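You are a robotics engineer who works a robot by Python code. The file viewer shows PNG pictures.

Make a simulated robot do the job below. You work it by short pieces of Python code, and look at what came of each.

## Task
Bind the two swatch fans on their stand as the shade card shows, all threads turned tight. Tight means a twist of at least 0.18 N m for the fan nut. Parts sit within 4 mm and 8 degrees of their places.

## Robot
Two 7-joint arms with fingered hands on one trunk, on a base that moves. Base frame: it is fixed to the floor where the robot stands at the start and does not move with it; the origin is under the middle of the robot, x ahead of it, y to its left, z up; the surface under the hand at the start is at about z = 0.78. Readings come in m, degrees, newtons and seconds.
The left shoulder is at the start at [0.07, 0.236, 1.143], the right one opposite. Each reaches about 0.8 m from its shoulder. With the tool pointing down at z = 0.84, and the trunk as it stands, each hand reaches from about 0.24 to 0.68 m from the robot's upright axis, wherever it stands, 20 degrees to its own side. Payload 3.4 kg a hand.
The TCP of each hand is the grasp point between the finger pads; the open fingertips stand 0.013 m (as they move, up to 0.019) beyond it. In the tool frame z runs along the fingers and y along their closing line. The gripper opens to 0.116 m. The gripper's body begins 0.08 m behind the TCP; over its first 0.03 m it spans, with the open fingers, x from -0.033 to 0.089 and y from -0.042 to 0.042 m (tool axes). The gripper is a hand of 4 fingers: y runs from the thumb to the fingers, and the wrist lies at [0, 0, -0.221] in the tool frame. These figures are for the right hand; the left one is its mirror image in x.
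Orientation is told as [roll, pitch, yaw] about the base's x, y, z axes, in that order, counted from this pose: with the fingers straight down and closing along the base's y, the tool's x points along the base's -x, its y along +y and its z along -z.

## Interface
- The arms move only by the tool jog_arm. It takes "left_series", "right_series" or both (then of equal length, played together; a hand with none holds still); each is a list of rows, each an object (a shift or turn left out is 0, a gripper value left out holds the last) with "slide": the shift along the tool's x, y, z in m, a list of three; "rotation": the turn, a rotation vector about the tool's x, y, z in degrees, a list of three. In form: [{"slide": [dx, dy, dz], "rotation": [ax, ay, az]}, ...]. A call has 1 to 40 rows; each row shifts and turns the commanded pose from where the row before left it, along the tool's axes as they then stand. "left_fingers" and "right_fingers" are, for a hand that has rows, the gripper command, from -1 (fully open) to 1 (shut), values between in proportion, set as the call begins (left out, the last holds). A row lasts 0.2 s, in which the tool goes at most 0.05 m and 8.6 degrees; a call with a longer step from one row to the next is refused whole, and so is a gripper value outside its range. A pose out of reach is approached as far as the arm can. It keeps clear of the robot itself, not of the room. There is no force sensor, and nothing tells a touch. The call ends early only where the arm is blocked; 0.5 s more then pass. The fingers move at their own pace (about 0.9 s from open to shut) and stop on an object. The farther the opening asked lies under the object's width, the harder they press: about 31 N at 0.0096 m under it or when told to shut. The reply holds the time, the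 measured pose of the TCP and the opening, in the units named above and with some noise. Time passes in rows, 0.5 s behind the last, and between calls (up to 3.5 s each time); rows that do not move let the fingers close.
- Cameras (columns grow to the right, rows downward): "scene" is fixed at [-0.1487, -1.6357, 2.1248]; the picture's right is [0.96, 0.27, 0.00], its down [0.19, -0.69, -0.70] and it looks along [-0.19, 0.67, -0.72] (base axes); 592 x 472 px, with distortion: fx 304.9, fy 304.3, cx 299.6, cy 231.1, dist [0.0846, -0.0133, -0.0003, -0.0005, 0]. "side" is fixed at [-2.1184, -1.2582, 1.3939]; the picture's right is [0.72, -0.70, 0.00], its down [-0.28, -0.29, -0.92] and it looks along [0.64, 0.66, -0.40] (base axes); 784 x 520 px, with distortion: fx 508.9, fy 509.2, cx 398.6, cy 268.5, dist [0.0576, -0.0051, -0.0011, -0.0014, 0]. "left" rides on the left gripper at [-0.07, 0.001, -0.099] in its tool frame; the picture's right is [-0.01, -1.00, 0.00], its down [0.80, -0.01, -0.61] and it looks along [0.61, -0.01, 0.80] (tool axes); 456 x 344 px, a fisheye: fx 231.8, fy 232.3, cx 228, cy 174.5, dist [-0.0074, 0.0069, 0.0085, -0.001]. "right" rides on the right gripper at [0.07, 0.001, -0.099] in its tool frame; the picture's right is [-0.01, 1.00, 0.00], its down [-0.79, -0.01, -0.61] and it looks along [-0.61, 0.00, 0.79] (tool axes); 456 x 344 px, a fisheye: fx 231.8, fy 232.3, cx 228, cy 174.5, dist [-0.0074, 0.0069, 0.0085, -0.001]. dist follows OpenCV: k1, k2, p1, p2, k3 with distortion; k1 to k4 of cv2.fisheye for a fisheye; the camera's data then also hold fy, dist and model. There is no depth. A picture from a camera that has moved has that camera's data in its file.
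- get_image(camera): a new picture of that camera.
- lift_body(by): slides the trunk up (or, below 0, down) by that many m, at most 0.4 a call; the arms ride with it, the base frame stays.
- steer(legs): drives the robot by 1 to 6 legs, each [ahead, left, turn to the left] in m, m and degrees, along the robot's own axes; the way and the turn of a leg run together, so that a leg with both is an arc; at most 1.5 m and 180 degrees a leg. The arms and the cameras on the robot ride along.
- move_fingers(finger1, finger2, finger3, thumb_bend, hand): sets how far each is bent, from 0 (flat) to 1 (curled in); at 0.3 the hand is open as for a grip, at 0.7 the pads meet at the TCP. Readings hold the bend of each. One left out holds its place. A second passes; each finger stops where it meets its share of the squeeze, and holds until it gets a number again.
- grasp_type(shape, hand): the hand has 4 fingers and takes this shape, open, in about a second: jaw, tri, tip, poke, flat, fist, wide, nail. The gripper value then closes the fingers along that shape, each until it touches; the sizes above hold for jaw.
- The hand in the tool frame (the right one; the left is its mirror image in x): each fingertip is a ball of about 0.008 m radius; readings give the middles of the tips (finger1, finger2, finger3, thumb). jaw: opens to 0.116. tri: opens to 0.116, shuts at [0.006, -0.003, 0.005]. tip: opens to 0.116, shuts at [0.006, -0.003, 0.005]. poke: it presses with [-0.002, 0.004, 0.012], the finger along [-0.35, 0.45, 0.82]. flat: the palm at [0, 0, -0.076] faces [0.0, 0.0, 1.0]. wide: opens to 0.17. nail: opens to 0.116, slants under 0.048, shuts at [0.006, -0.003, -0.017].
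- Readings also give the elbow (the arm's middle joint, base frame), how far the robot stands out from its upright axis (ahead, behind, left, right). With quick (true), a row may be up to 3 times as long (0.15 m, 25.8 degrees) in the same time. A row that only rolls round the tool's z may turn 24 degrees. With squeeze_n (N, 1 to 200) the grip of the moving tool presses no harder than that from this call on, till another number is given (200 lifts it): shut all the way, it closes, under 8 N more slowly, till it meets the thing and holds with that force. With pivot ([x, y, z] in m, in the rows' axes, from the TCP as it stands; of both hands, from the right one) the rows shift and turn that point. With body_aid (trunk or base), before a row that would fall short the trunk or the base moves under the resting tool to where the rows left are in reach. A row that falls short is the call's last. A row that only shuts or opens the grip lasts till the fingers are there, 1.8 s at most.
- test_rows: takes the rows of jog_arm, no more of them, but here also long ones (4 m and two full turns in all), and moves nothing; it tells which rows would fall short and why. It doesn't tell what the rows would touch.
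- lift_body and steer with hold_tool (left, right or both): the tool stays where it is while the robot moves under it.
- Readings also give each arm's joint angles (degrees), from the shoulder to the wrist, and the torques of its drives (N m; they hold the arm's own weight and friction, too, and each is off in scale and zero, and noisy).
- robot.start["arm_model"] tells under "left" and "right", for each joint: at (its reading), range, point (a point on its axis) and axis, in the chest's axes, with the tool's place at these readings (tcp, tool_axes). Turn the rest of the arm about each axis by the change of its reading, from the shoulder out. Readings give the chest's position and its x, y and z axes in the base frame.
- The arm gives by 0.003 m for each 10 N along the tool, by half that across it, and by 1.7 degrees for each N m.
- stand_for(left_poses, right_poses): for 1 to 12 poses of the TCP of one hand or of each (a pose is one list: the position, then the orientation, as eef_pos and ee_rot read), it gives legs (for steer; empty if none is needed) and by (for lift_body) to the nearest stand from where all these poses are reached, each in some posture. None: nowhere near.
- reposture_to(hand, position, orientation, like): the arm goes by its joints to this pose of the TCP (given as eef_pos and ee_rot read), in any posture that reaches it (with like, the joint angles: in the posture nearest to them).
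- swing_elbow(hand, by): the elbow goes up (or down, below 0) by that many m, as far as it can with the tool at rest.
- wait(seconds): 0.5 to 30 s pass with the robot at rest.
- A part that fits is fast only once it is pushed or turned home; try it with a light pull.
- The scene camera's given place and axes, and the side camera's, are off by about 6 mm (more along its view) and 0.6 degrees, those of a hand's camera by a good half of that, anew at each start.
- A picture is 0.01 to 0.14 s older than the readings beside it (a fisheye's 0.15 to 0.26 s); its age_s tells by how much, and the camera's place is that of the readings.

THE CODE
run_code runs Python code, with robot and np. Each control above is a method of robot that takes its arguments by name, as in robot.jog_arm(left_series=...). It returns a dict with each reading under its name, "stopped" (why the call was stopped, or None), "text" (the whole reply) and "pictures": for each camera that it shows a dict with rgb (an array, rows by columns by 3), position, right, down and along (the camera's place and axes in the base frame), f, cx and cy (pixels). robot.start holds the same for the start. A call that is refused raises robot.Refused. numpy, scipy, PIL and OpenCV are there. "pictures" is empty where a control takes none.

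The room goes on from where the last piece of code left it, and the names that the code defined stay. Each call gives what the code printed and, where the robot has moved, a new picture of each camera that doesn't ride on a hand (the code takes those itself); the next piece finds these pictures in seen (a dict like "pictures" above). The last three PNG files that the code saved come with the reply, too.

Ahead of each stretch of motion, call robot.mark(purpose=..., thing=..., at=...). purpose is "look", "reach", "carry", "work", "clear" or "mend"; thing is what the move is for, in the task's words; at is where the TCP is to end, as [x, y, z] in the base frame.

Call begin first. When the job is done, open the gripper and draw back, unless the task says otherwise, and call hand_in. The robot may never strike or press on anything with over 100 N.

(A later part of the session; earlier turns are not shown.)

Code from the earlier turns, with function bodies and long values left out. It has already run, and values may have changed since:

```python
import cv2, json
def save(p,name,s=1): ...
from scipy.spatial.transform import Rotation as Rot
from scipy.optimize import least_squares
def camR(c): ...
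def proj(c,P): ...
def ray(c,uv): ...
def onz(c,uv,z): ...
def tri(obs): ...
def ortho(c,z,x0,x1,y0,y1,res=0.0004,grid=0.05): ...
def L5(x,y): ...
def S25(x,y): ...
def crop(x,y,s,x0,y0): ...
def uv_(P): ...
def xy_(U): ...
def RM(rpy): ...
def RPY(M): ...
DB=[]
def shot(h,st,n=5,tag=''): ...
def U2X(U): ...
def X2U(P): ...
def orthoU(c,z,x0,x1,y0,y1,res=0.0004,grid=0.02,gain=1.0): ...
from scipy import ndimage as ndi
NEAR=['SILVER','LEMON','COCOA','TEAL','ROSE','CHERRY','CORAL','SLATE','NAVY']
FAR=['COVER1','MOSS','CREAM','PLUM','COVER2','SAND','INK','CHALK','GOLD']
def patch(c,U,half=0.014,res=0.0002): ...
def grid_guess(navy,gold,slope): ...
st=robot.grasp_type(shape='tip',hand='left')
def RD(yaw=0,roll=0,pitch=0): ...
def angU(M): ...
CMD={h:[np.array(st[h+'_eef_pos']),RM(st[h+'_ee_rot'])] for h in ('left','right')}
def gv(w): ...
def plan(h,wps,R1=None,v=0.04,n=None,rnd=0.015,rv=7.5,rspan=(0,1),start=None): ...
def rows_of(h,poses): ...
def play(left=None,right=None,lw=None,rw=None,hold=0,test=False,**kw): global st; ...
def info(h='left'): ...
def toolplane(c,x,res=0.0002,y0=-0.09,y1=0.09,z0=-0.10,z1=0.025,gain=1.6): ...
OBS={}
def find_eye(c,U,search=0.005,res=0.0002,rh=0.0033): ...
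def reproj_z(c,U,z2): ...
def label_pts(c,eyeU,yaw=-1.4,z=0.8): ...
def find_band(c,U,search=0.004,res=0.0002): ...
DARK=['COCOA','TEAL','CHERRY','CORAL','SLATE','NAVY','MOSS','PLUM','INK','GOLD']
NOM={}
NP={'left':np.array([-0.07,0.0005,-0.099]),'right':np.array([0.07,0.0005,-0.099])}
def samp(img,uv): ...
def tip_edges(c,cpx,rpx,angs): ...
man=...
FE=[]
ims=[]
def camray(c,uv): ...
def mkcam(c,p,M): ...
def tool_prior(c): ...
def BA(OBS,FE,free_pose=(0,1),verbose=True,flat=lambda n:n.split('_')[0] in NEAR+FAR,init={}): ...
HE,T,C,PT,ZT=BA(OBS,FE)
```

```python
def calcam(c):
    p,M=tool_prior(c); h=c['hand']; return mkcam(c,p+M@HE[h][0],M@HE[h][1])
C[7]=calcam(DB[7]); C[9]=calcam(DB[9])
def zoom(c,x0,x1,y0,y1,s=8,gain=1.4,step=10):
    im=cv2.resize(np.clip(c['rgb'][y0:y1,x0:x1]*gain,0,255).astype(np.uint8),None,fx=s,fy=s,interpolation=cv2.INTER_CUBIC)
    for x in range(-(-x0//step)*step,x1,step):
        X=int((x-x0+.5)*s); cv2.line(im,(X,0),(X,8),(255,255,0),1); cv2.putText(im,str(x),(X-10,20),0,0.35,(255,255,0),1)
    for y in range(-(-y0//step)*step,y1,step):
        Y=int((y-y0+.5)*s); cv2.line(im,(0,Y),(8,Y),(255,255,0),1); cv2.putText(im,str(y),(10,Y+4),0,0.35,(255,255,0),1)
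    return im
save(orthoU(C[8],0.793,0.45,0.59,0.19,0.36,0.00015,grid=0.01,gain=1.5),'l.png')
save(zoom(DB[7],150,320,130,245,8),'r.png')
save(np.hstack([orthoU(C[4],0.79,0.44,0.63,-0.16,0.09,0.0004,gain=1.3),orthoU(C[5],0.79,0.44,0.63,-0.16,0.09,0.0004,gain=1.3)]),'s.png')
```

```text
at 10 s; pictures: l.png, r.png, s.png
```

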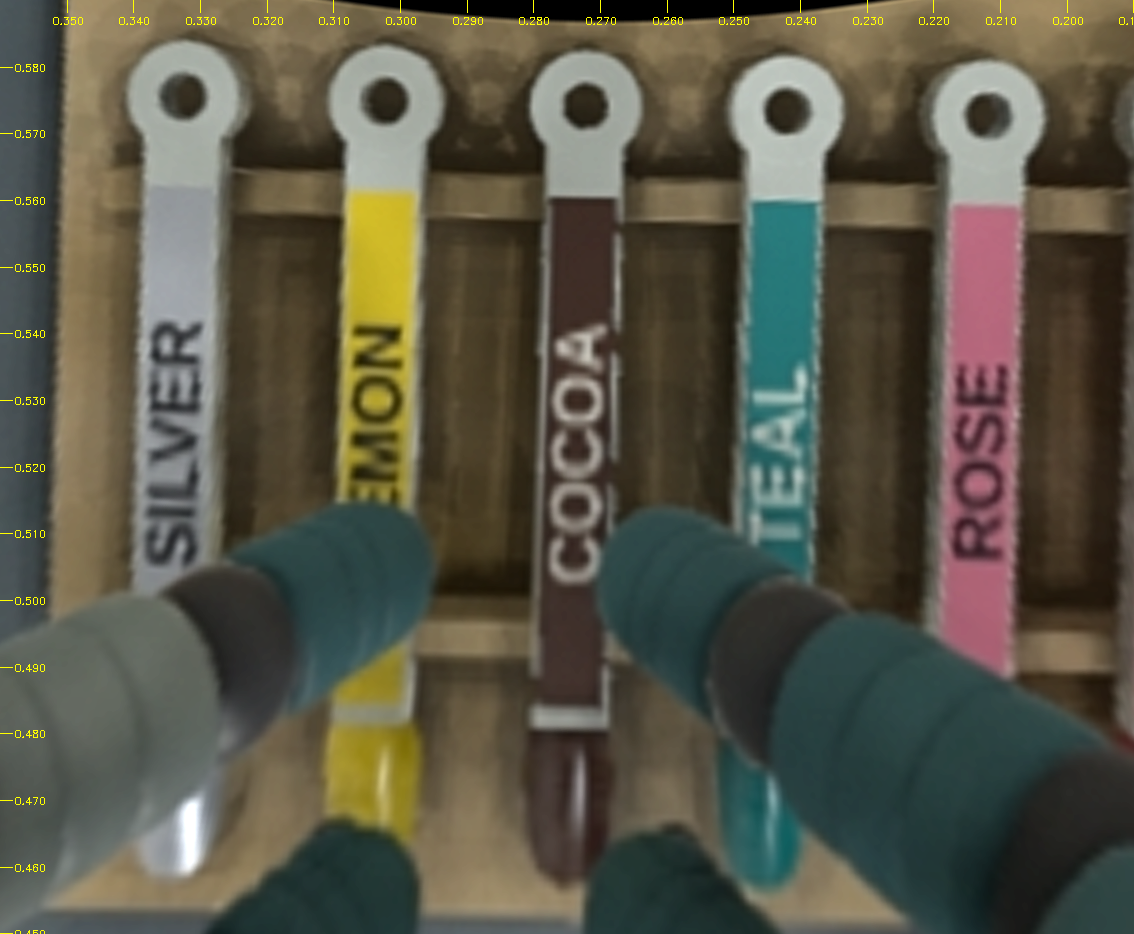

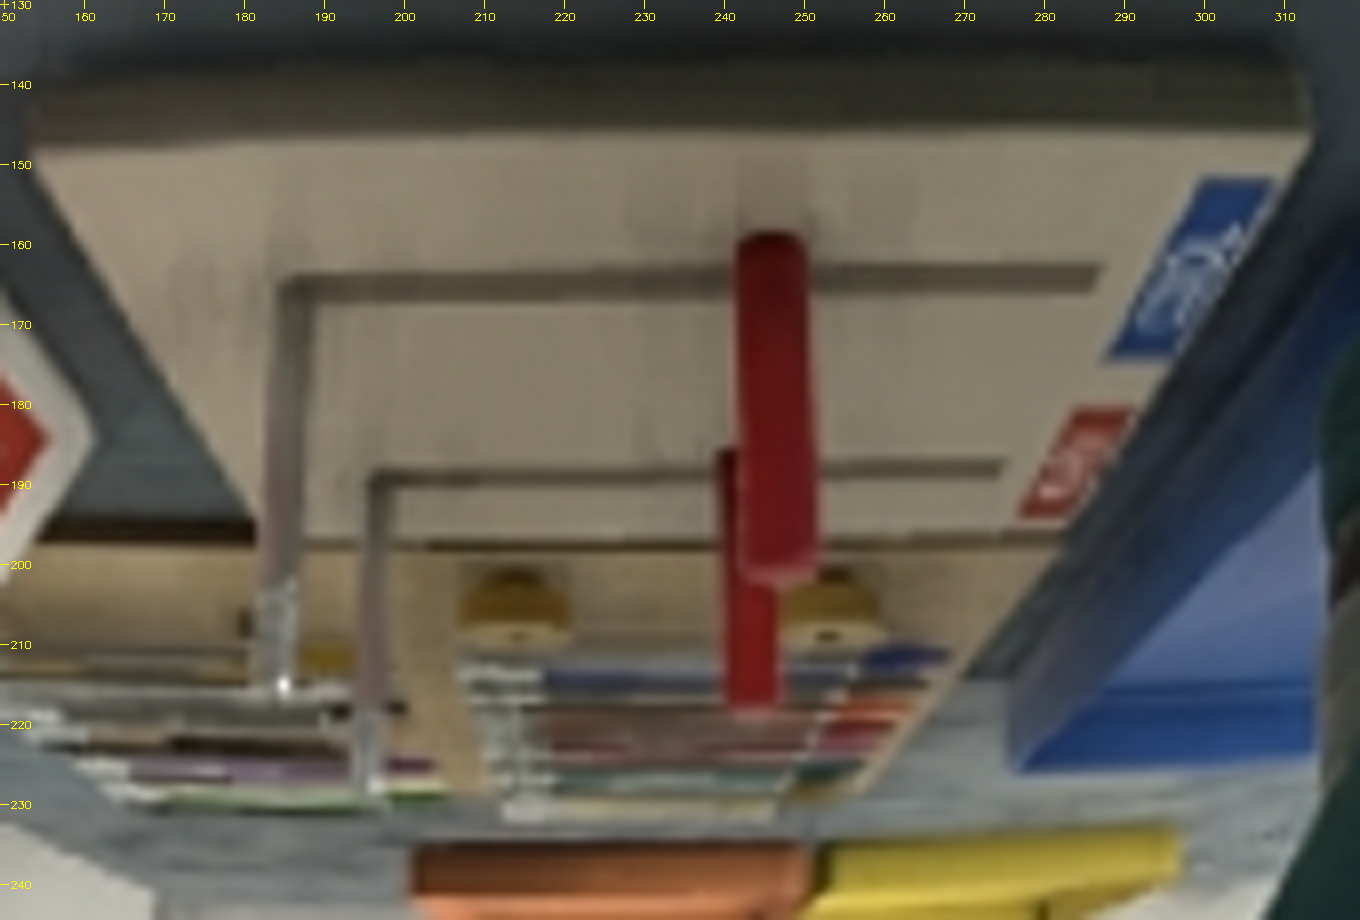

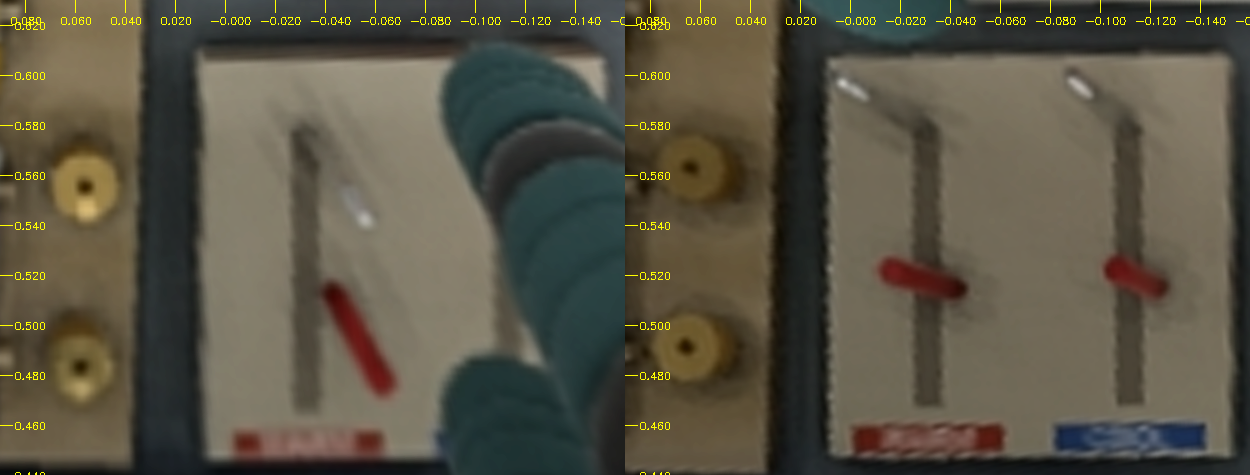

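```python
ZT=0.798; PITCH=6.5; REAR=np.array([0.019,0,0.0048]); DREAR=0.088; ZREAR=0.0013
def dirU(yaw): return np.array([np.cos(np.radians(yaw)),np.sin(np.radians(yaw)),0])
def grip_pose(eye,yaw,dz=0):
    M=RD(yaw,0,PITCH); rear=np.array([eye[0],eye[1],ZT+ZREAR+dz])-DREAR*dirU(yaw)
    return rear-X2U(M@REAR),M
def stick_axis(c,eye,yaw0,s0=0.012,s1=0.086,hw=0.0053,rng=4.0,lat=0.0015,z=None,slope=0):
    d=dirU(yaw0); n=np.array([-d[1],d[0],0]); res=0.0001
    s=np.arange(s0,s1,0.0005); t=np.arange(-0.016,0.01601,res)
    P=np.asarray(eye)-s[:,None,None]*(d+[0,0,slope])+t[None,:,None]*n
    uv=proj(c,U2X(P)).astype(np.float32); im=cv2.remap(c['rgb'].astype(np.float32),uv[...,0],uv[...,1],cv2.INTER_CUBIC)
    im=ndi.gaussian_filter1d(im,3,axis=0)
    G=np.linalg.norm(ndi.gaussian_filter1d(im,3,axis=1,order=1),axis=-1); G=ndi.gaussian_filter1d(np.sqrt(G),3,axis=1)
    best=(-1,0,0); ii=np.arange(len(s))
    for dy in np.arange(-rng,rng+.01,0.1):
        for l in np.arange(-lat,lat+1e-6,0.0001):
            ctr=l-s*np.radians(dy)
            sc=sum(ndi.map_coordinates(G,[ii,(ctr+o+0.016)/res],order=1).mean() for o in (-hw,hw))
            if sc>best[0]: best=(sc,dy,l)
    return yaw0+best[1],best[2],best[0]
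def tpose(c):
    p,M=tool_prior(c); return X2U(p),M
def goto(wps,M,**kw):
    pk={k:kw.pop(k) for k in ('v','n','rnd','rspan','rv') if k in kw}
    return play(plan('left',wps,M,**pk),**kw)
def cmdU(h='left'): return X2U(CMD[h][0])
print(stick_axis(C[8],PT['COCOA'],-1.4,s1=0.06))
p,M=grip_pose(PT['COCOA'],-1.4); print(p)
bias=X2U(T[8][0])-cmdU(); print(bias)
goto([p+[0,0,0.016]-bias*[0.7,1,0.3]],M,lw=0.0125,n=5,hold=3); info(); print(st['left_fingertips'])
a=shot('left',st,tag='hover COCOA'); ca=calcam(a); save(a,'l.png',2.5)
e,_,sc=find_eye(ca,PT['COCOA']); print(e,sc,stick_axis(ca,e,-1.4,s1=0.06),tpose(a)[0],angU(tpose(a)[1]))
save(orthoU(ca,ZT,0.45,0.59,0.20,0.345,0.00015,grid=0.01,gain=1.5),'s.png')
```

```text
(np.float64(-1.3999999999999964), np.float64(0.0006000000000000011), np.float32(4.4361386))
[0.5055 0.274  0.8019]
[-0.0022  0.0001  0.0006]
t 11.6 left U [0.505  0.2729 0.8182] ang [-0.   6.3 -1.6] err mm [-2.1 -1.   0.5] w 0.0119 bend [0.66, 0.66, 0.66, 0.66]
[[-0.0185, 0.0136, 0.0049], [0.0191, 0.0139, 0.0048], [0.0193, -0.0138, 0.0046], [-0.0194, -0.0143, 0.0051]]
[0.5747 0.2711 0.798 ] 72.281105 (np.float64(-1.4999999999999964), np.float64(0.0006000000000000011), np.float32(4.553418)) [0.5055 0.2735 0.8176] [ 0.0158  6.3677 -1.6269]
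at 12 s; pictures: scene, side, l.png, s.png
```

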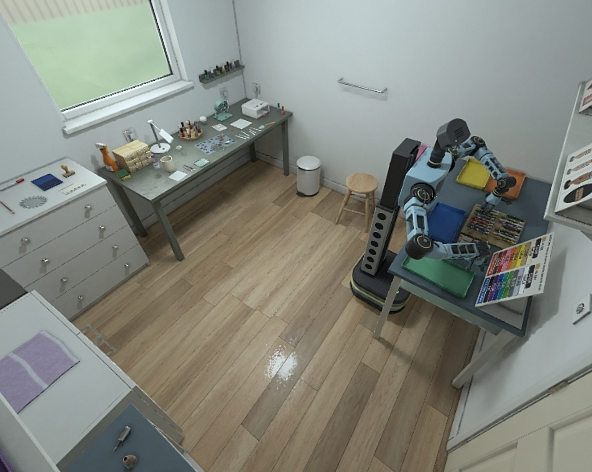

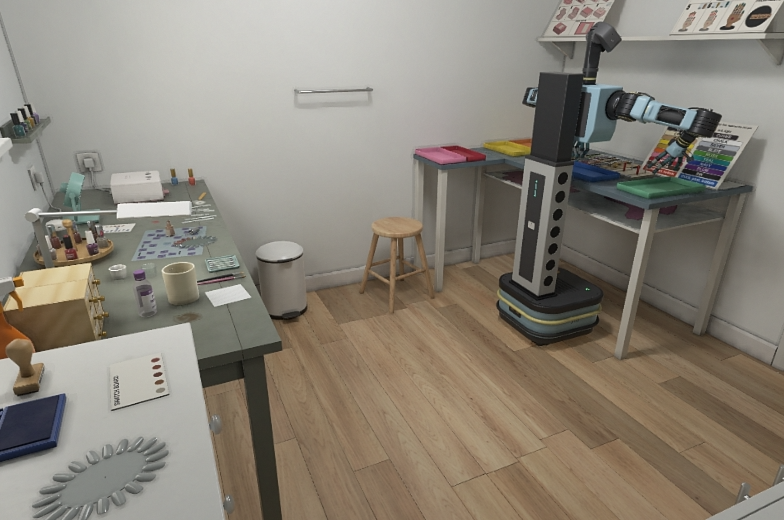

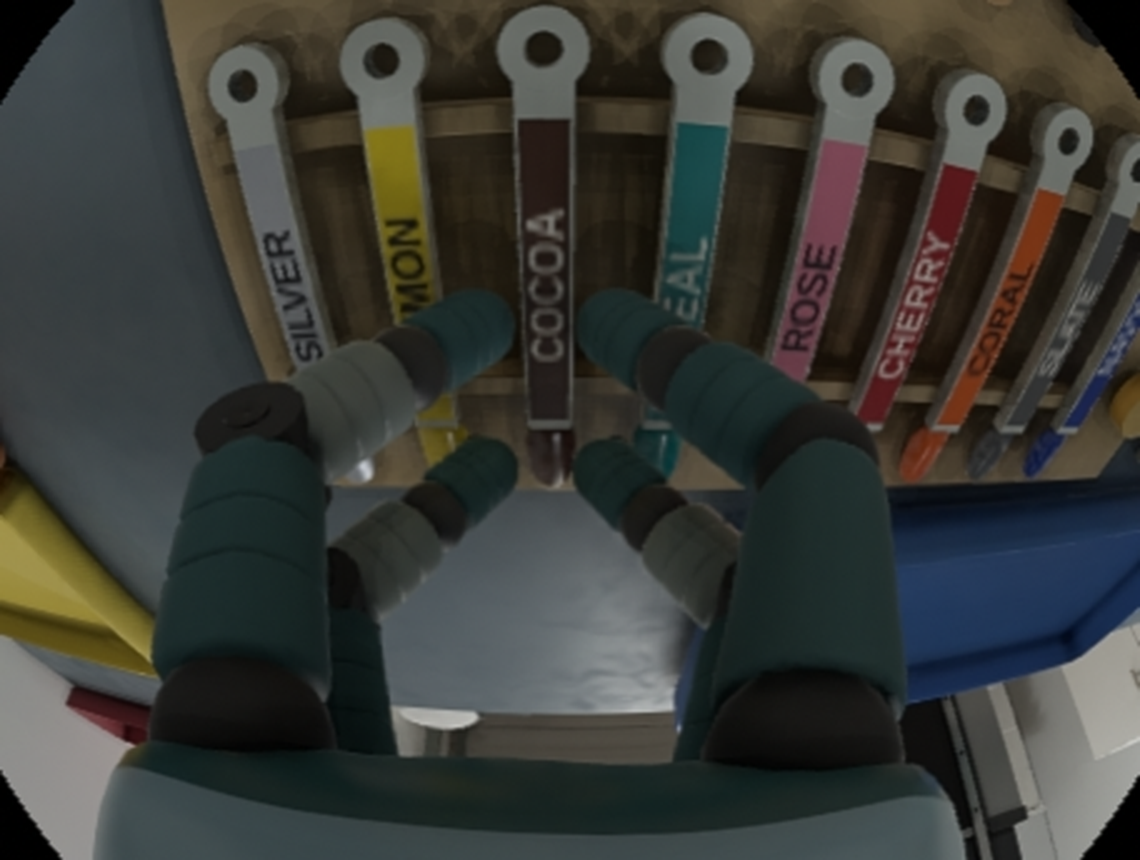

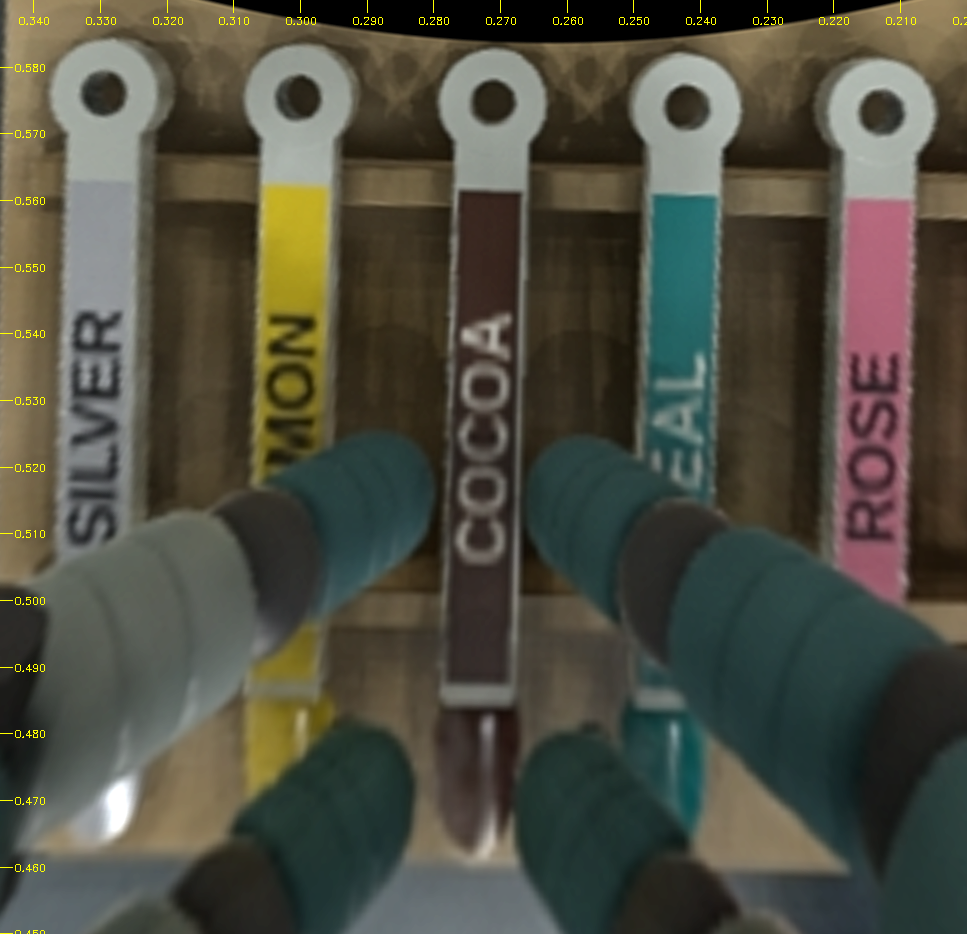

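```python
PITCH=5.7
def corr_to(a,p,M):
    "command that brings the tool from its pose in picture a to (p,M)"
    tp,tM=tpose(a); return cmdU()+(p-tp), M@tM.T@CMD['left'][1]
p,M=grip_pose(e,-1.45); pc,Mc=corr_to(a,p,M); print((pc-cmdU())*1000)
goto([pc+[0,0,0.011],pc],Mc,n=5,rspan=(0,0.4),rnd=0.003,hold=1); info(); print(st['left_fingertips'],st['left_joint torques'])
a=shot('left',st,tag='down COCOA'); save(a,'s.png',2.5)
play([],lw=0.0,hold=1,squeeze_n=12); info(); print(st['left_fingertips'])
a=shot('left',st,tag='grip COCOA'); save(a,'l.png',2.5)
```

```text
[  0.6628  -0.5945 -15.3955]
t 13.0 left U [0.5072 0.275  0.8021] ang [ 0.   5.8 -1.2] err mm [-0.5  1.7 -0.2] w 0.0123 bend [0.66, 0.66, 0.66, 0.66]
[[-0.0185, 0.0136, 0.0049], [0.0191, 0.0139, 0.0048], [0.0193, -0.0138, 0.0046], [-0.0194, -0.0143, 0.0051]] [4.9, 1.67, 5.66, -0.37, 0.23, -0.32, -0.01]
t 13.9 left U [0.507  0.2748 0.8017] ang [-0.1  5.8 -1.2] err mm [-0.7  1.5 -0.6] w 0.0078 bend [0.68, 0.68, 0.69, 0.67]
[[-0.0189, 0.0114, 0.0041], [0.0191, 0.0105, 0.0035], [0.0186, -0.0095, 0.0041], [-0.019, -0.0096, 0.0041]]
at 14 s; pictures: scene, side, s.png, l.png
```

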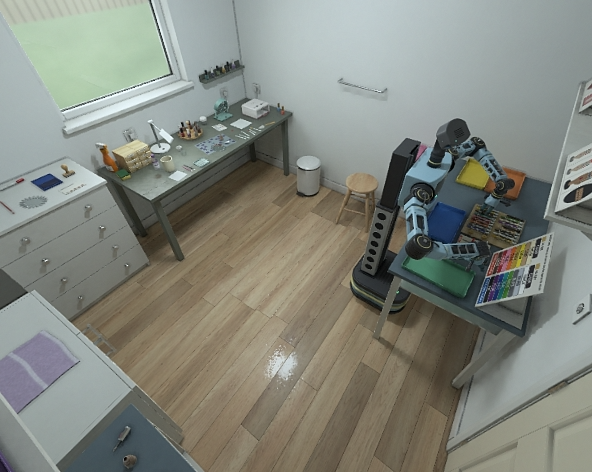

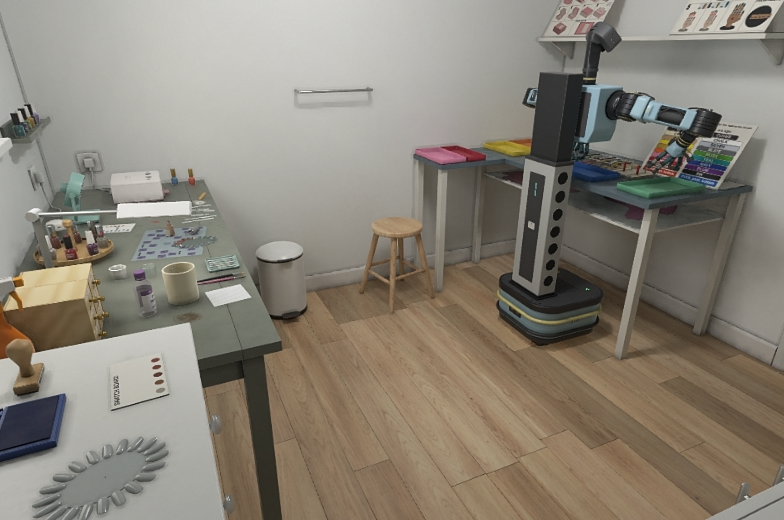

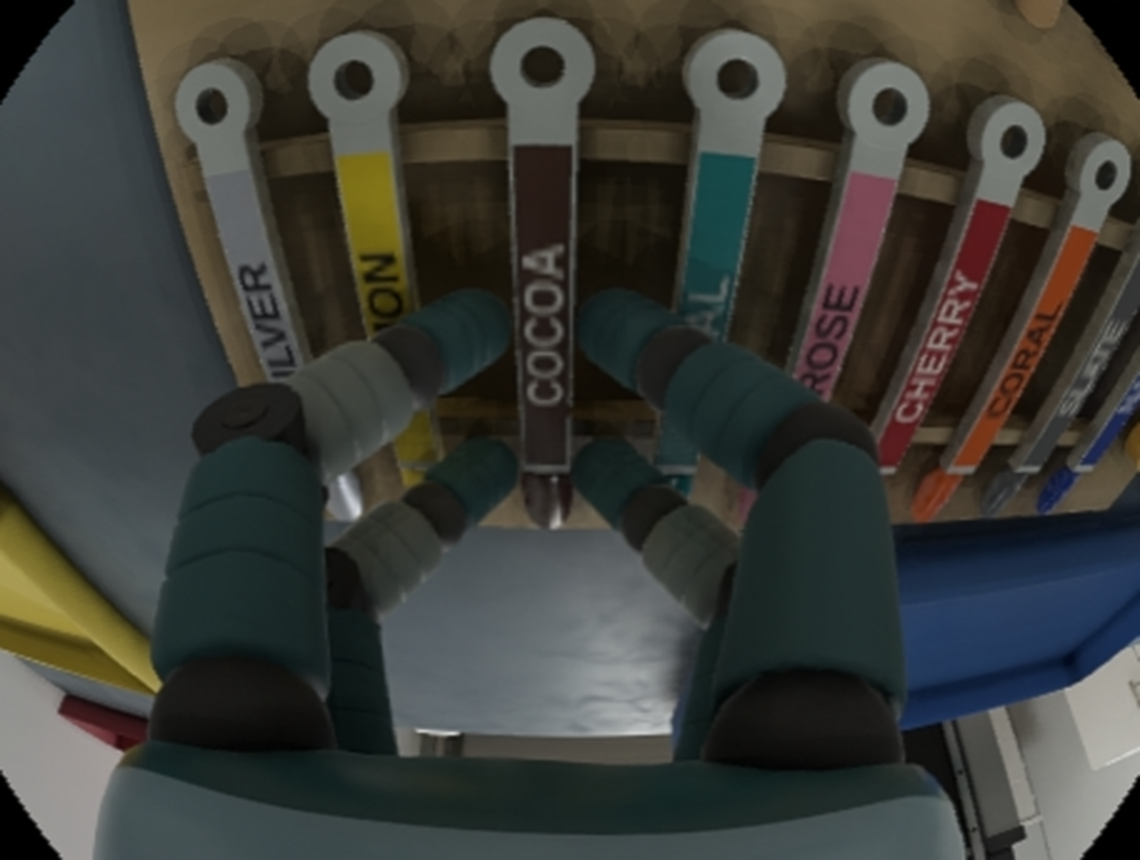

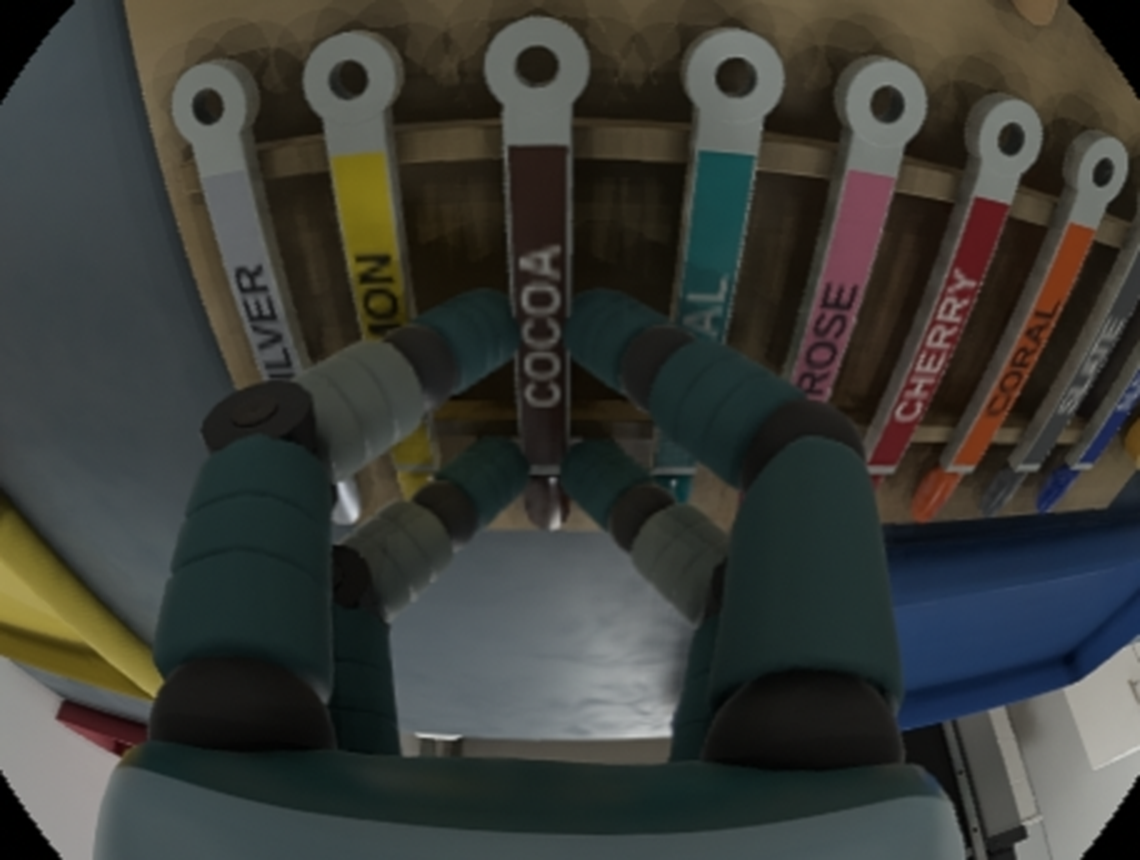

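```python
ca=calcam(a); e,epx,sc=find_eye(ca,PT['COCOA']); tp,tM=tpose(a)
Et=tM.T@U2X(e-tp); print(e,epx,Et)
def pxU(c,U): return proj(c,U2X(np.array(U,float)))
for n,o in [('W top',[(C[7],(195.7,229.0)),(C[5],pxU(C[5],[0.6005,0.0045,0.79])),(C[4],pxU(C[4],[0.5395,-0.058,0.79]))]),('C top',[(C[7],(184.9,216.3)),(C[5],pxU(C[5],[0.6015,-0.087,0.79]))]),
 ('W line end',[(C[7],(274.5,187.9)),(C[5],pxU(C[5],[0.468,-0.0318,0.79])),(C[4],pxU(C[4],[0.465,-0.033,0.79]))]),('pinW top',[(C[7],(243.5,218.3)),(C[5],pxU(C[5],[0.5222,-0.0158,0.79])),(C[4],pxU(C[4],[0.476,-0.0638,0.79]))])]:
    P,er=tri(o); print(n,X2U(P),er)
SYAW=0.4
def tcp_for_eye(eye,M,Et): return np.asarray(eye)-X2U(M@Et)
Ms=RD(SYAW-1.0,0,PITCH)
tgt=tcp_for_eye([0.579,-0.0315+0.022,0.866],Ms,Et); print(tgt)
robot.mark(purpose='carry',thing='COCOA swatch',at=list(map(float,U2X(tcp_for_eye([0.579,-0.0315,0.80],Ms,Et)))))
c0=cmdU()
goto([c0+[0,0,0.035],[c0[0],c0[1]-0.05,tgt[2]+0.003],tgt],Ms,rnd=0.025,rspan=(0.15,1),v=0.042,hold=3); info(); print(st['left_fingertips'])
a=shot('left',st,tag='near post'); b=shot('right',st,tag='obs'); save(a,'l.png',2.5)
save(np.ascontiguousarray(zoom(b,150,320,130,290,7,step=1000)[::-1,::-1]),'r.png')
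```

```text
[0.5754 0.2724 0.798 ] [214.3032  26.0614] [-0.0681 -0.     -0.0023]
W top [ 0.58   -0.0324  0.8502] [array([1.7, 0.2]), array([0.3, 0.5]), array([ 0.6, -1.1])]
C top [ 0.5814 -0.111   0.8492] [array([ 0.9, -0.2]), array([-0.1,  0.6])]
W line end [ 0.4688 -0.0322  0.7925] [array([1.3, 0.1]), array([0.4, 0.5]), array([ 0.2, -0.6])]
pinW top [ 0.5158 -0.0426  0.8375] [array([ 1.4, -0.2]), array([0.2, 0.8]), array([ 0.2, -0.3])]
[ 0.511  -0.0088  0.8705]
t 17.5 left U [ 0.5103 -0.0098  0.8714] ang [-0.1  5.7 -0.7] err mm [-0.6 -1.   0.9] w 0.0077 bend [0.68, 0.71, 0.71, 0.67]
[[-0.0189, 0.0114, 0.0041], [0.0191, 0.0052, 0.0035], [0.0192, -0.0074, 0.0029], [-0.0196, -0.0118, 0.004]]
at 18 s; pictures: scene, side, l.png, r.png
```

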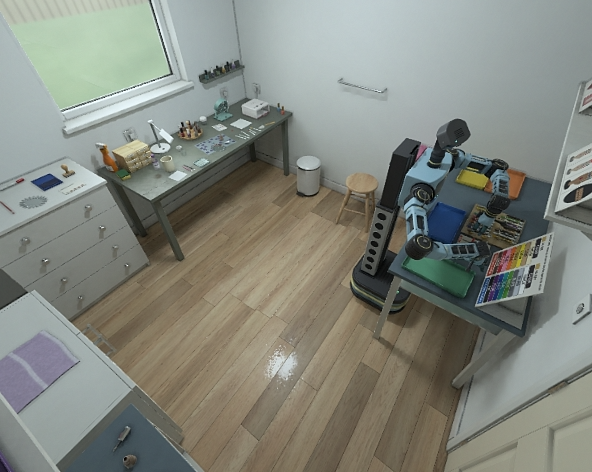

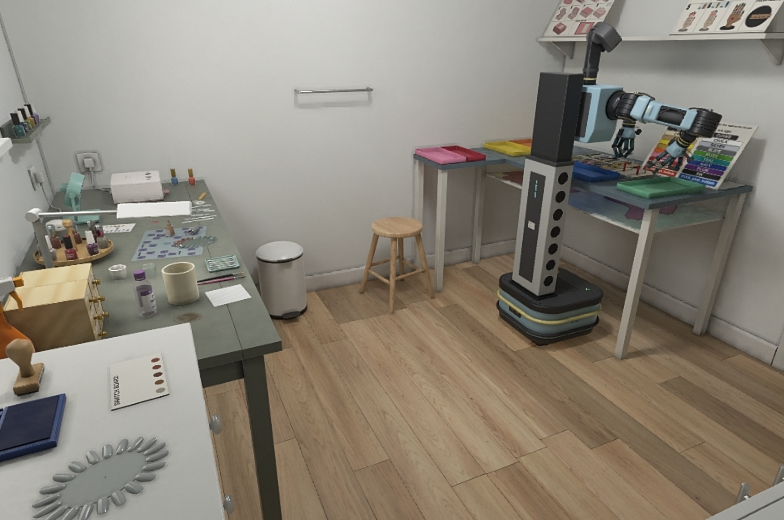

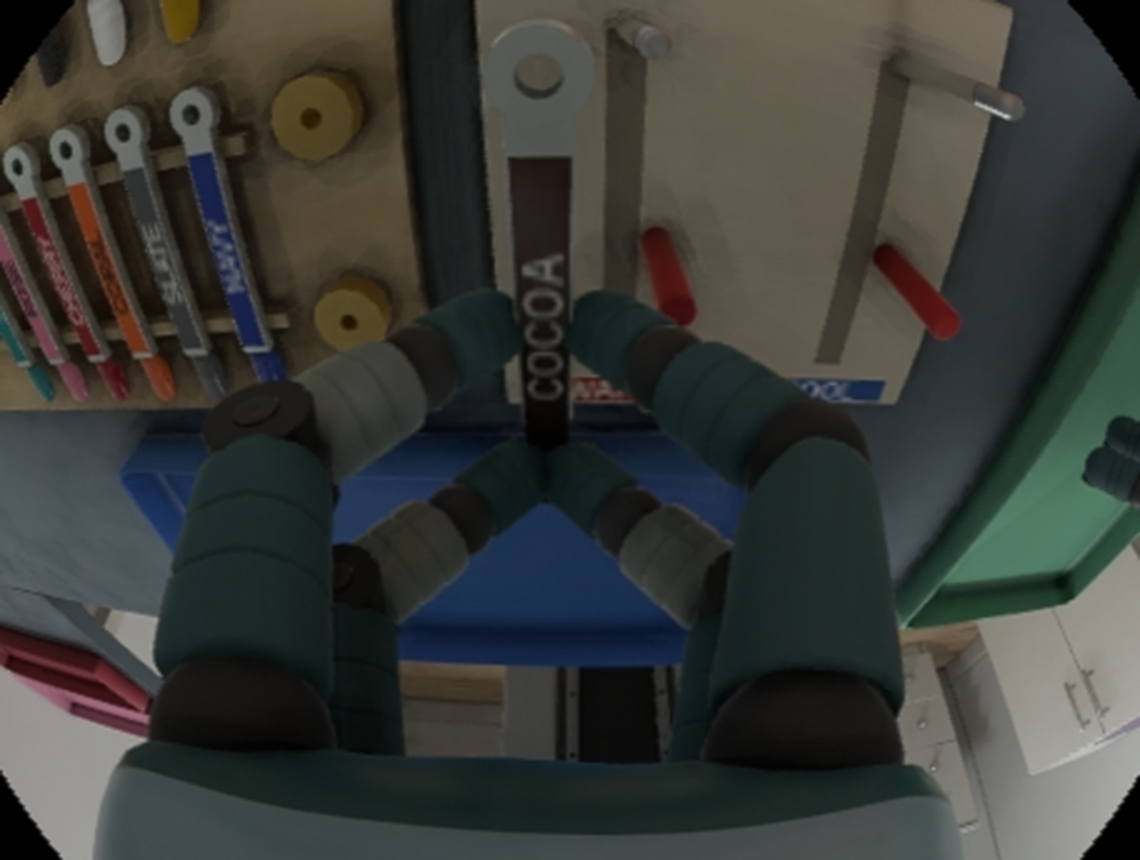

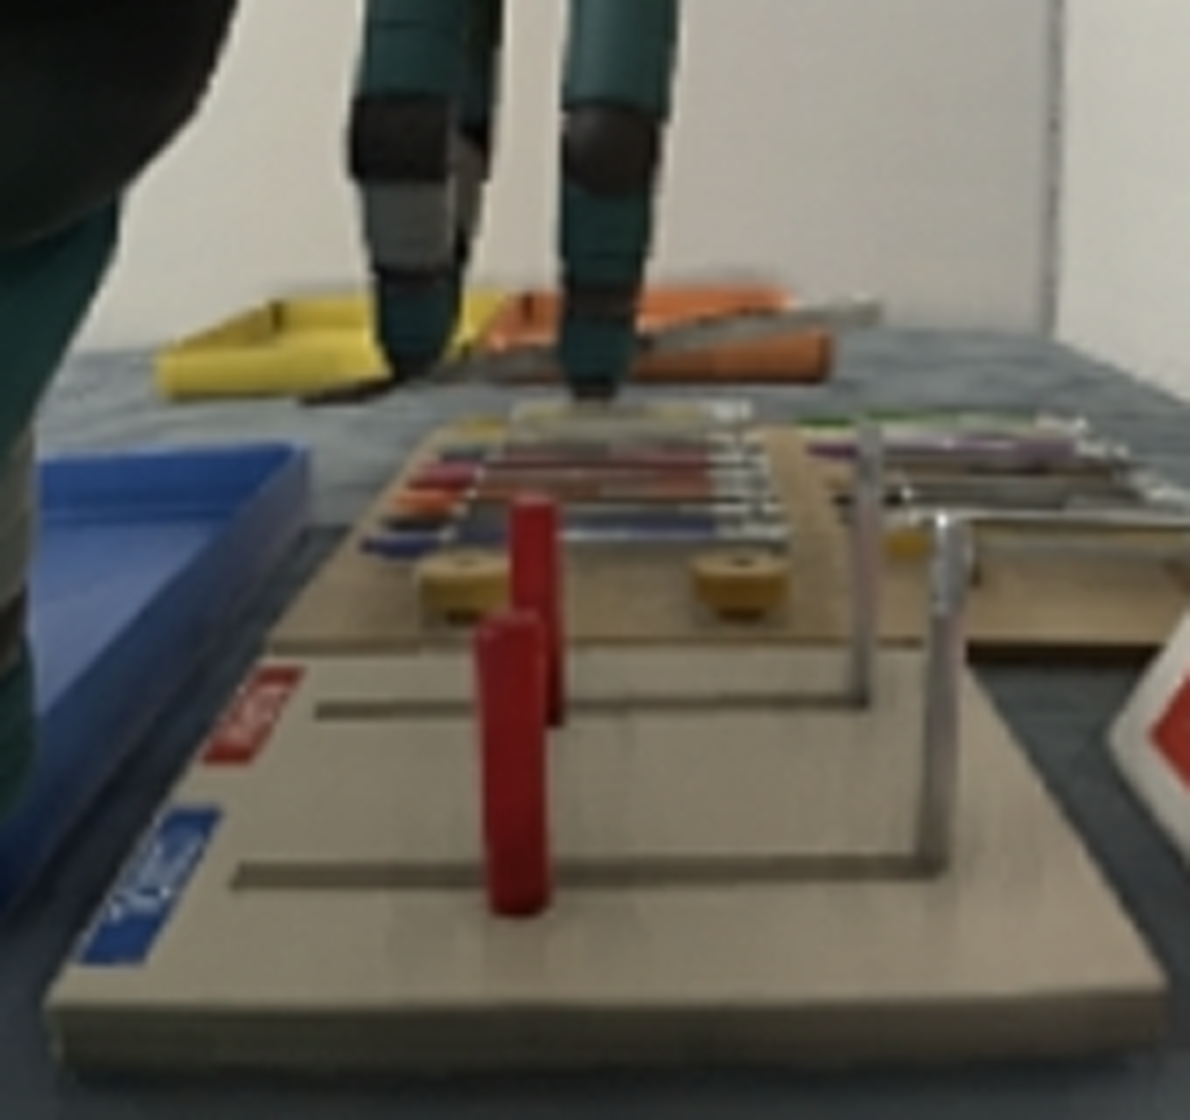

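```python
print(a['id'],b['id'])
ca=calcam(a)
save(zoom(a,180,300,0,140,9,gain=1.6),'l.png')
save(orthoU(ca,0.791,0.44,0.62,-0.16,0.11,0.0002,grid=0.01,gain=1.6),'s.png')
save(zoom(b,170,290,150,260,10,gain=1.6),'r.png')
```

```text
13 14
at 18 s; pictures: l.png, s.png, r.png
```

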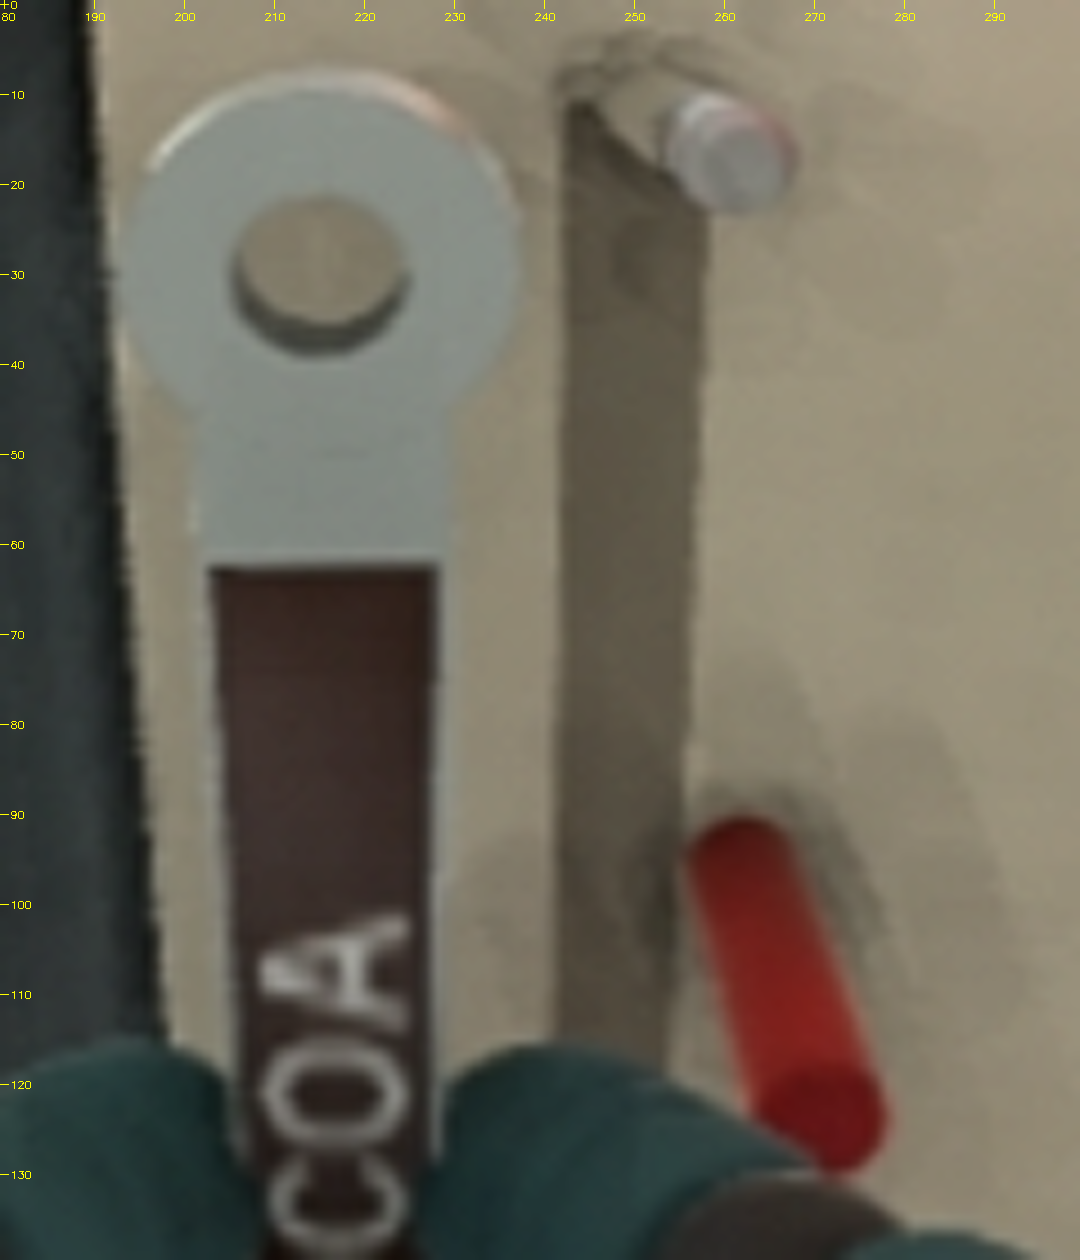

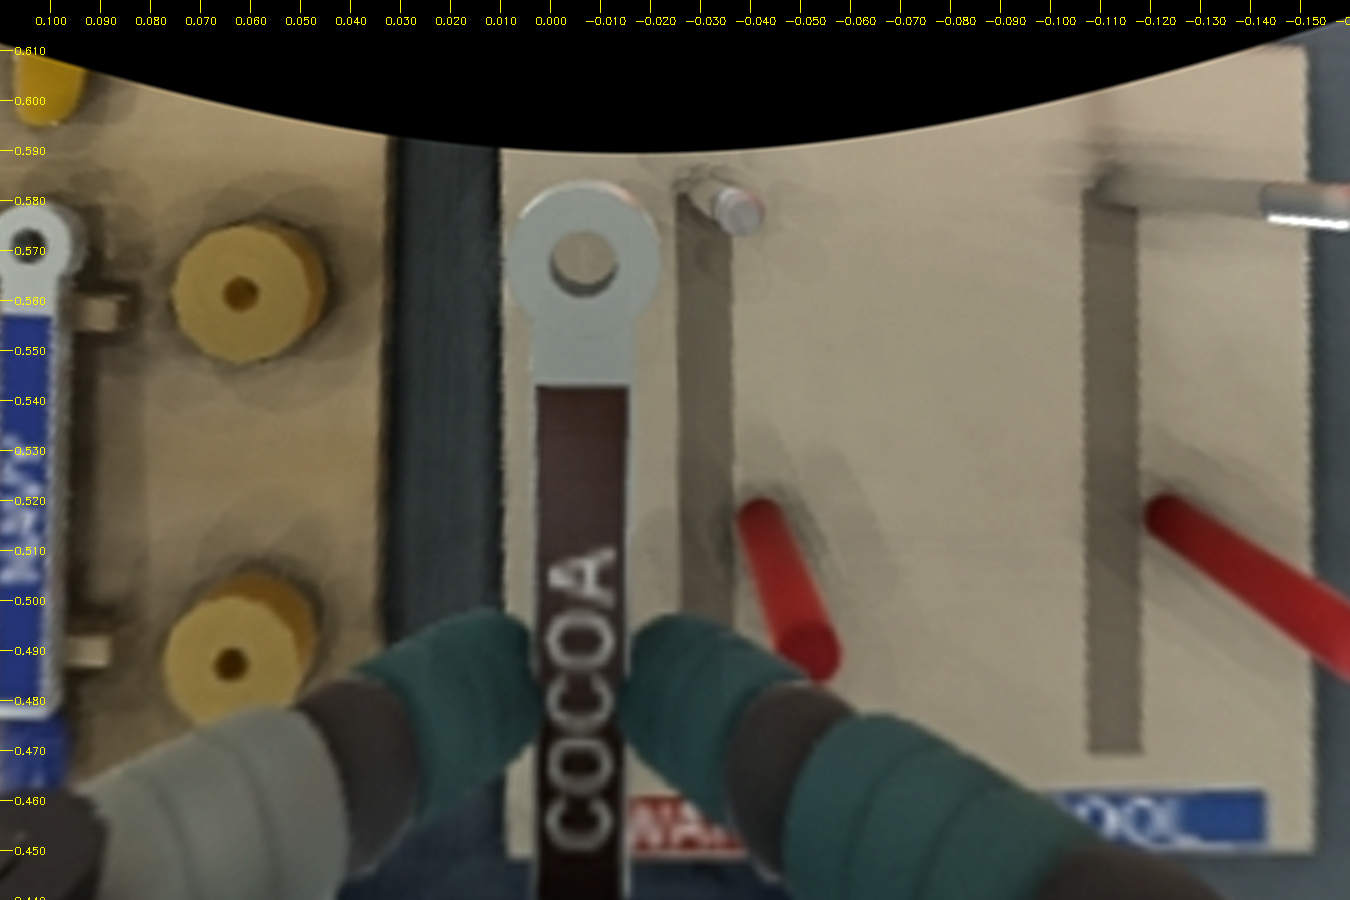

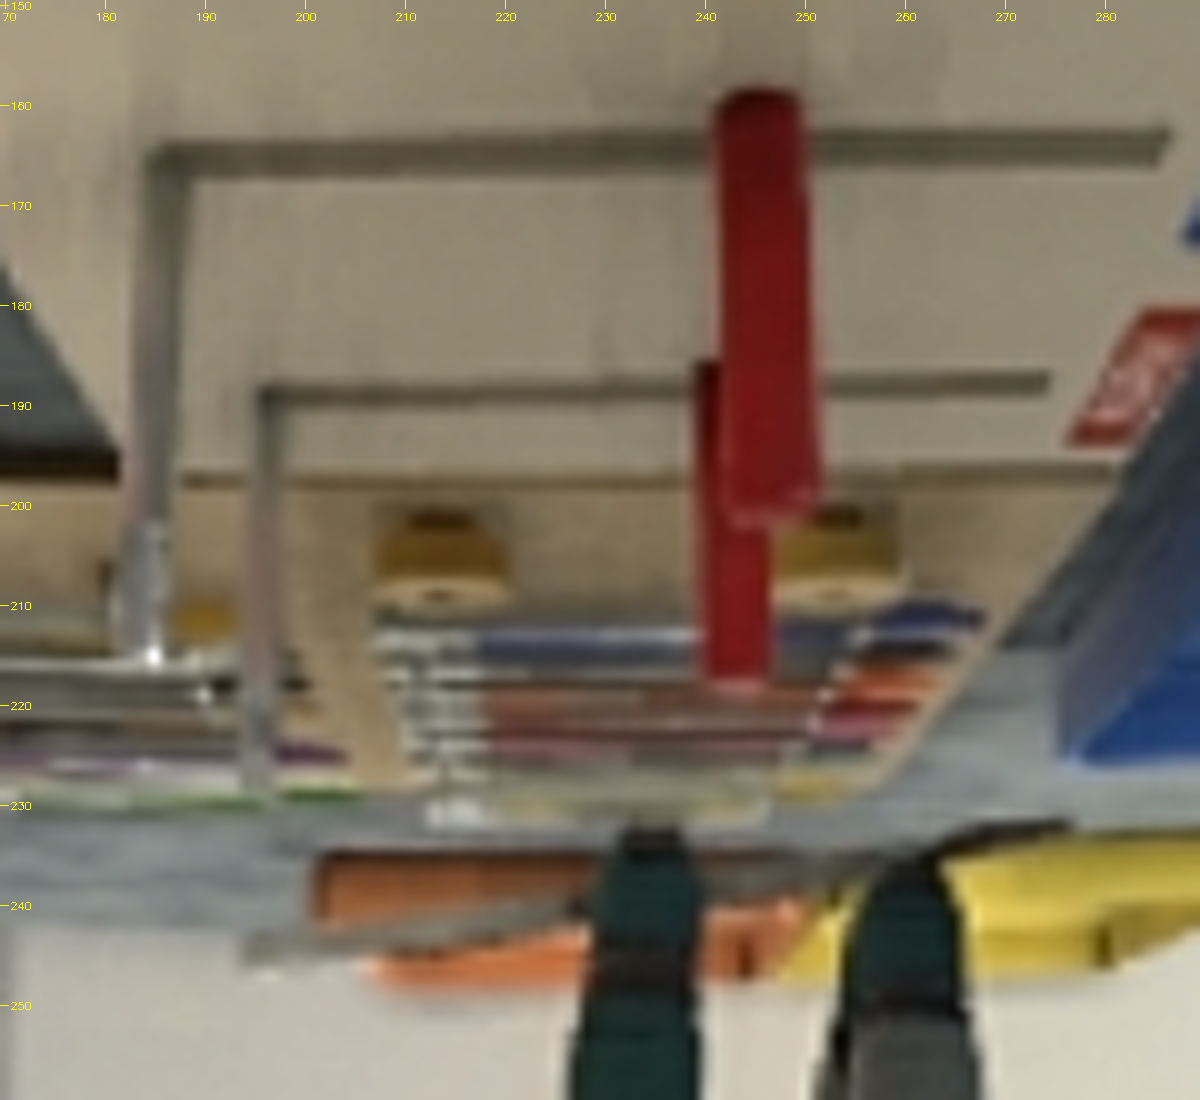

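```python
def seg(a,b,step=0.003):
    a=np.array(a,float); b=np.array(b,float); n=max(2,int(np.linalg.norm(b-a)/step)); t=(np.arange(n)+.5)/n
    return np.c_[a+(b-a)*t[:,None],np.tile((b-a)/np.linalg.norm(b-a),(n,1))]
def arc(c,r,a0=0,a1=360,n=24):
    a=np.radians(a0+(a1-a0)*(np.arange(n)+.5)/n); z=np.zeros(n)
    return np.c_[np.array(c)+r*np.c_[np.cos(a),np.sin(a),z],np.c_[-np.sin(a),np.cos(a),z]]
def pe(c,E):
    p=proj(c,U2X(E[:,:3])); q=proj(c,U2X(E[:,:3]+1e-4*E[:,3:])); t=q-p; t/=np.linalg.norm(t,axis=1)[:,None]
    return p,np.c_[-t[:,1],t[:,0]],t
def edge_search(c,E,w=2.5,thr=3.0):
    p,n,t=pe(c,E); s=np.arange(-w-1,w+1.01,0.2)
    Q=p[:,None]+s[None,:,None]*n[:,None]
    col=sum(samp(c['rgb'],Q+o*t[:,None]) for o in (-0.8,0,0.8))/3
    g=np.linalg.norm(ndi.gaussian_filter1d(col,2.5,axis=1,order=1,mode='nearest'),axis=-1)/0.2
    ok=np.abs(s)<=w; gi=np.where(ok[None],g*(1-0.3*(s/w)**2)[None],0); i=np.clip(gi.argmax(1),1,len(s)-2); r=np.arange(len(p))
    for _ in range(2): i=np.clip(i+np.where(g[r,i+1]>g[r,i],1,np.where(g[r,i-1]>g[r,i],-1,0)),1,len(s)-2)
    a_,b_,c_=g[r,i-1],g[r,i],g[r,i+1]; d=np.clip(0.5*(a_-c_)/np.minimum(a_-2*b_+c_,-1e-9),-1,1)
    off=s[i]+d*0.2
    good=(b_>thr)&(b_>=a_)&(b_>=c_)&(p[:,0]>4)&(p[:,0]<451)&(p[:,1]>2.5)&(p[:,1]<340)&(np.hypot(p[:,0]-228,p[:,1]-174)<252)
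    return p+off[:,None]*n,n,good
def xf(E,o,M): return np.c_[E[:,:3]@M.T+o,E[:,3:]@M.T]
def Rz(d): return Rot.from_euler('z',d,degrees=True).as_matrix()
def hand_mask(c,held=True,grow=3):
    "pixels hidden by the camera's own hand"
    m=np.zeros((344,456),np.uint8); h=c['hand']; k=mkcam(c,HE[h][0],HE[h][1])
    def ball(P,r):
        px=proj(k,np.array(P)); d=np.linalg.norm(np.array(P)-HE[h][0]); cv2.circle(m,tuple(int(round(x)) for x in px),int(240*np.arcsin(min(r/d,.9))+grow),1,-1)
    for t in c['tips']:
        sg=np.sign(t[1]); y=abs(t[1]); kn=np.array([t[0],sg*(0.036+0.38*y),-0.036]); b=np.array([t[0],sg*0.03,-0.085])
        for f in np.linspace(0,1,12): ball(t+(kn-t)*f,0.0085+0.005*f); ball(kn+(b-kn)*f,0.0135)
    m[288:]=1
    return m
SD=dict(u=0.5812,v=-0.0308,z=0.791,yaw=0.5,sp=0.081,lw=0.0055,ll=0.112,yl=0.0405,yr=0.0405,xb=0.132,px=0.065,py=0.0107,ph=0.047,pr=0.004,H=0.059)
def stand_edges(S,lines=(0,1),posts=(0,1),pins=(0,1)):
    E=[]
    for j in (0,1):
        y=-j*S['sp']
        if j in lines:
            E+=[seg([-0.02,y+S['lw'],0],[-0.11,y+S['lw'],0],.0045),seg([-0.02,y-S['lw'],0],[-0.056,y-S['lw'],0],.0045),seg([-0.078,y-S['lw'],0],[-0.11,y-S['lw'],0],.0045),seg([-S['ll'],y-0.004,0],[-S['ll'],y+0.004,0],.0015)]
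        if j in pins: E.append(arc([-S['px'],y-S['py'],S['ph']],0.004,n=16))
        if j in posts: E.append(arc([0,y,S['H']-0.0007],0.0025,n=12))
    E+=[seg([0.028,S['yl'],0],[-0.13,S['yl'],0],.005),seg([0.028,-S['sp']-S['yr'],0],[-0.13,-S['sp']-S['yr'],0],.005),seg([-S['xb'],0.038,0],[-S['xb'],-0.118,0],.005),seg([S.get('xf',0.029),0.038,0],[S.get('xf',0.029),-0.118,0],.005)]
    return xf(np.vstack(E),np.array([S['u'],S['v'],S['z']]),Rz(S['yaw']))
def draw(c,items,box,s=4,gain=1.5):
    x0,x1,y0,y1=box; im=zoom(c,x0,x1,y0,y1,s,gain,step=1000)
    for P,col in items:
        for p in P: cv2.circle(im,(int((p[0]-x0+.5)*s),int((p[1]-y0+.5)*s)),1,col,-1)
    return im
ims=[]
for k,box in ((13,(170,430,0,170)),(7,(120,380,110,280))):
    c=calcam(DB[k]); E=stand_edges(SD); q,n,g=edge_search(c,E); m=hand_mask(c); p=pe(c,E)[0]
    im=draw(c,[(p,(0,255,0)),(q[g],(255,0,0))],box,4); mm=cv2.resize(m[box[2]:box[3],box[0]:box[1]],None,fx=4,fy=4,interpolation=0); im[mm>0]=im[mm>0]*0.7+[0,0,70]; ims.append(im)
save(np.vstack(ims),'s.png')
```

```text
at 18 s; pictures: s.png
```

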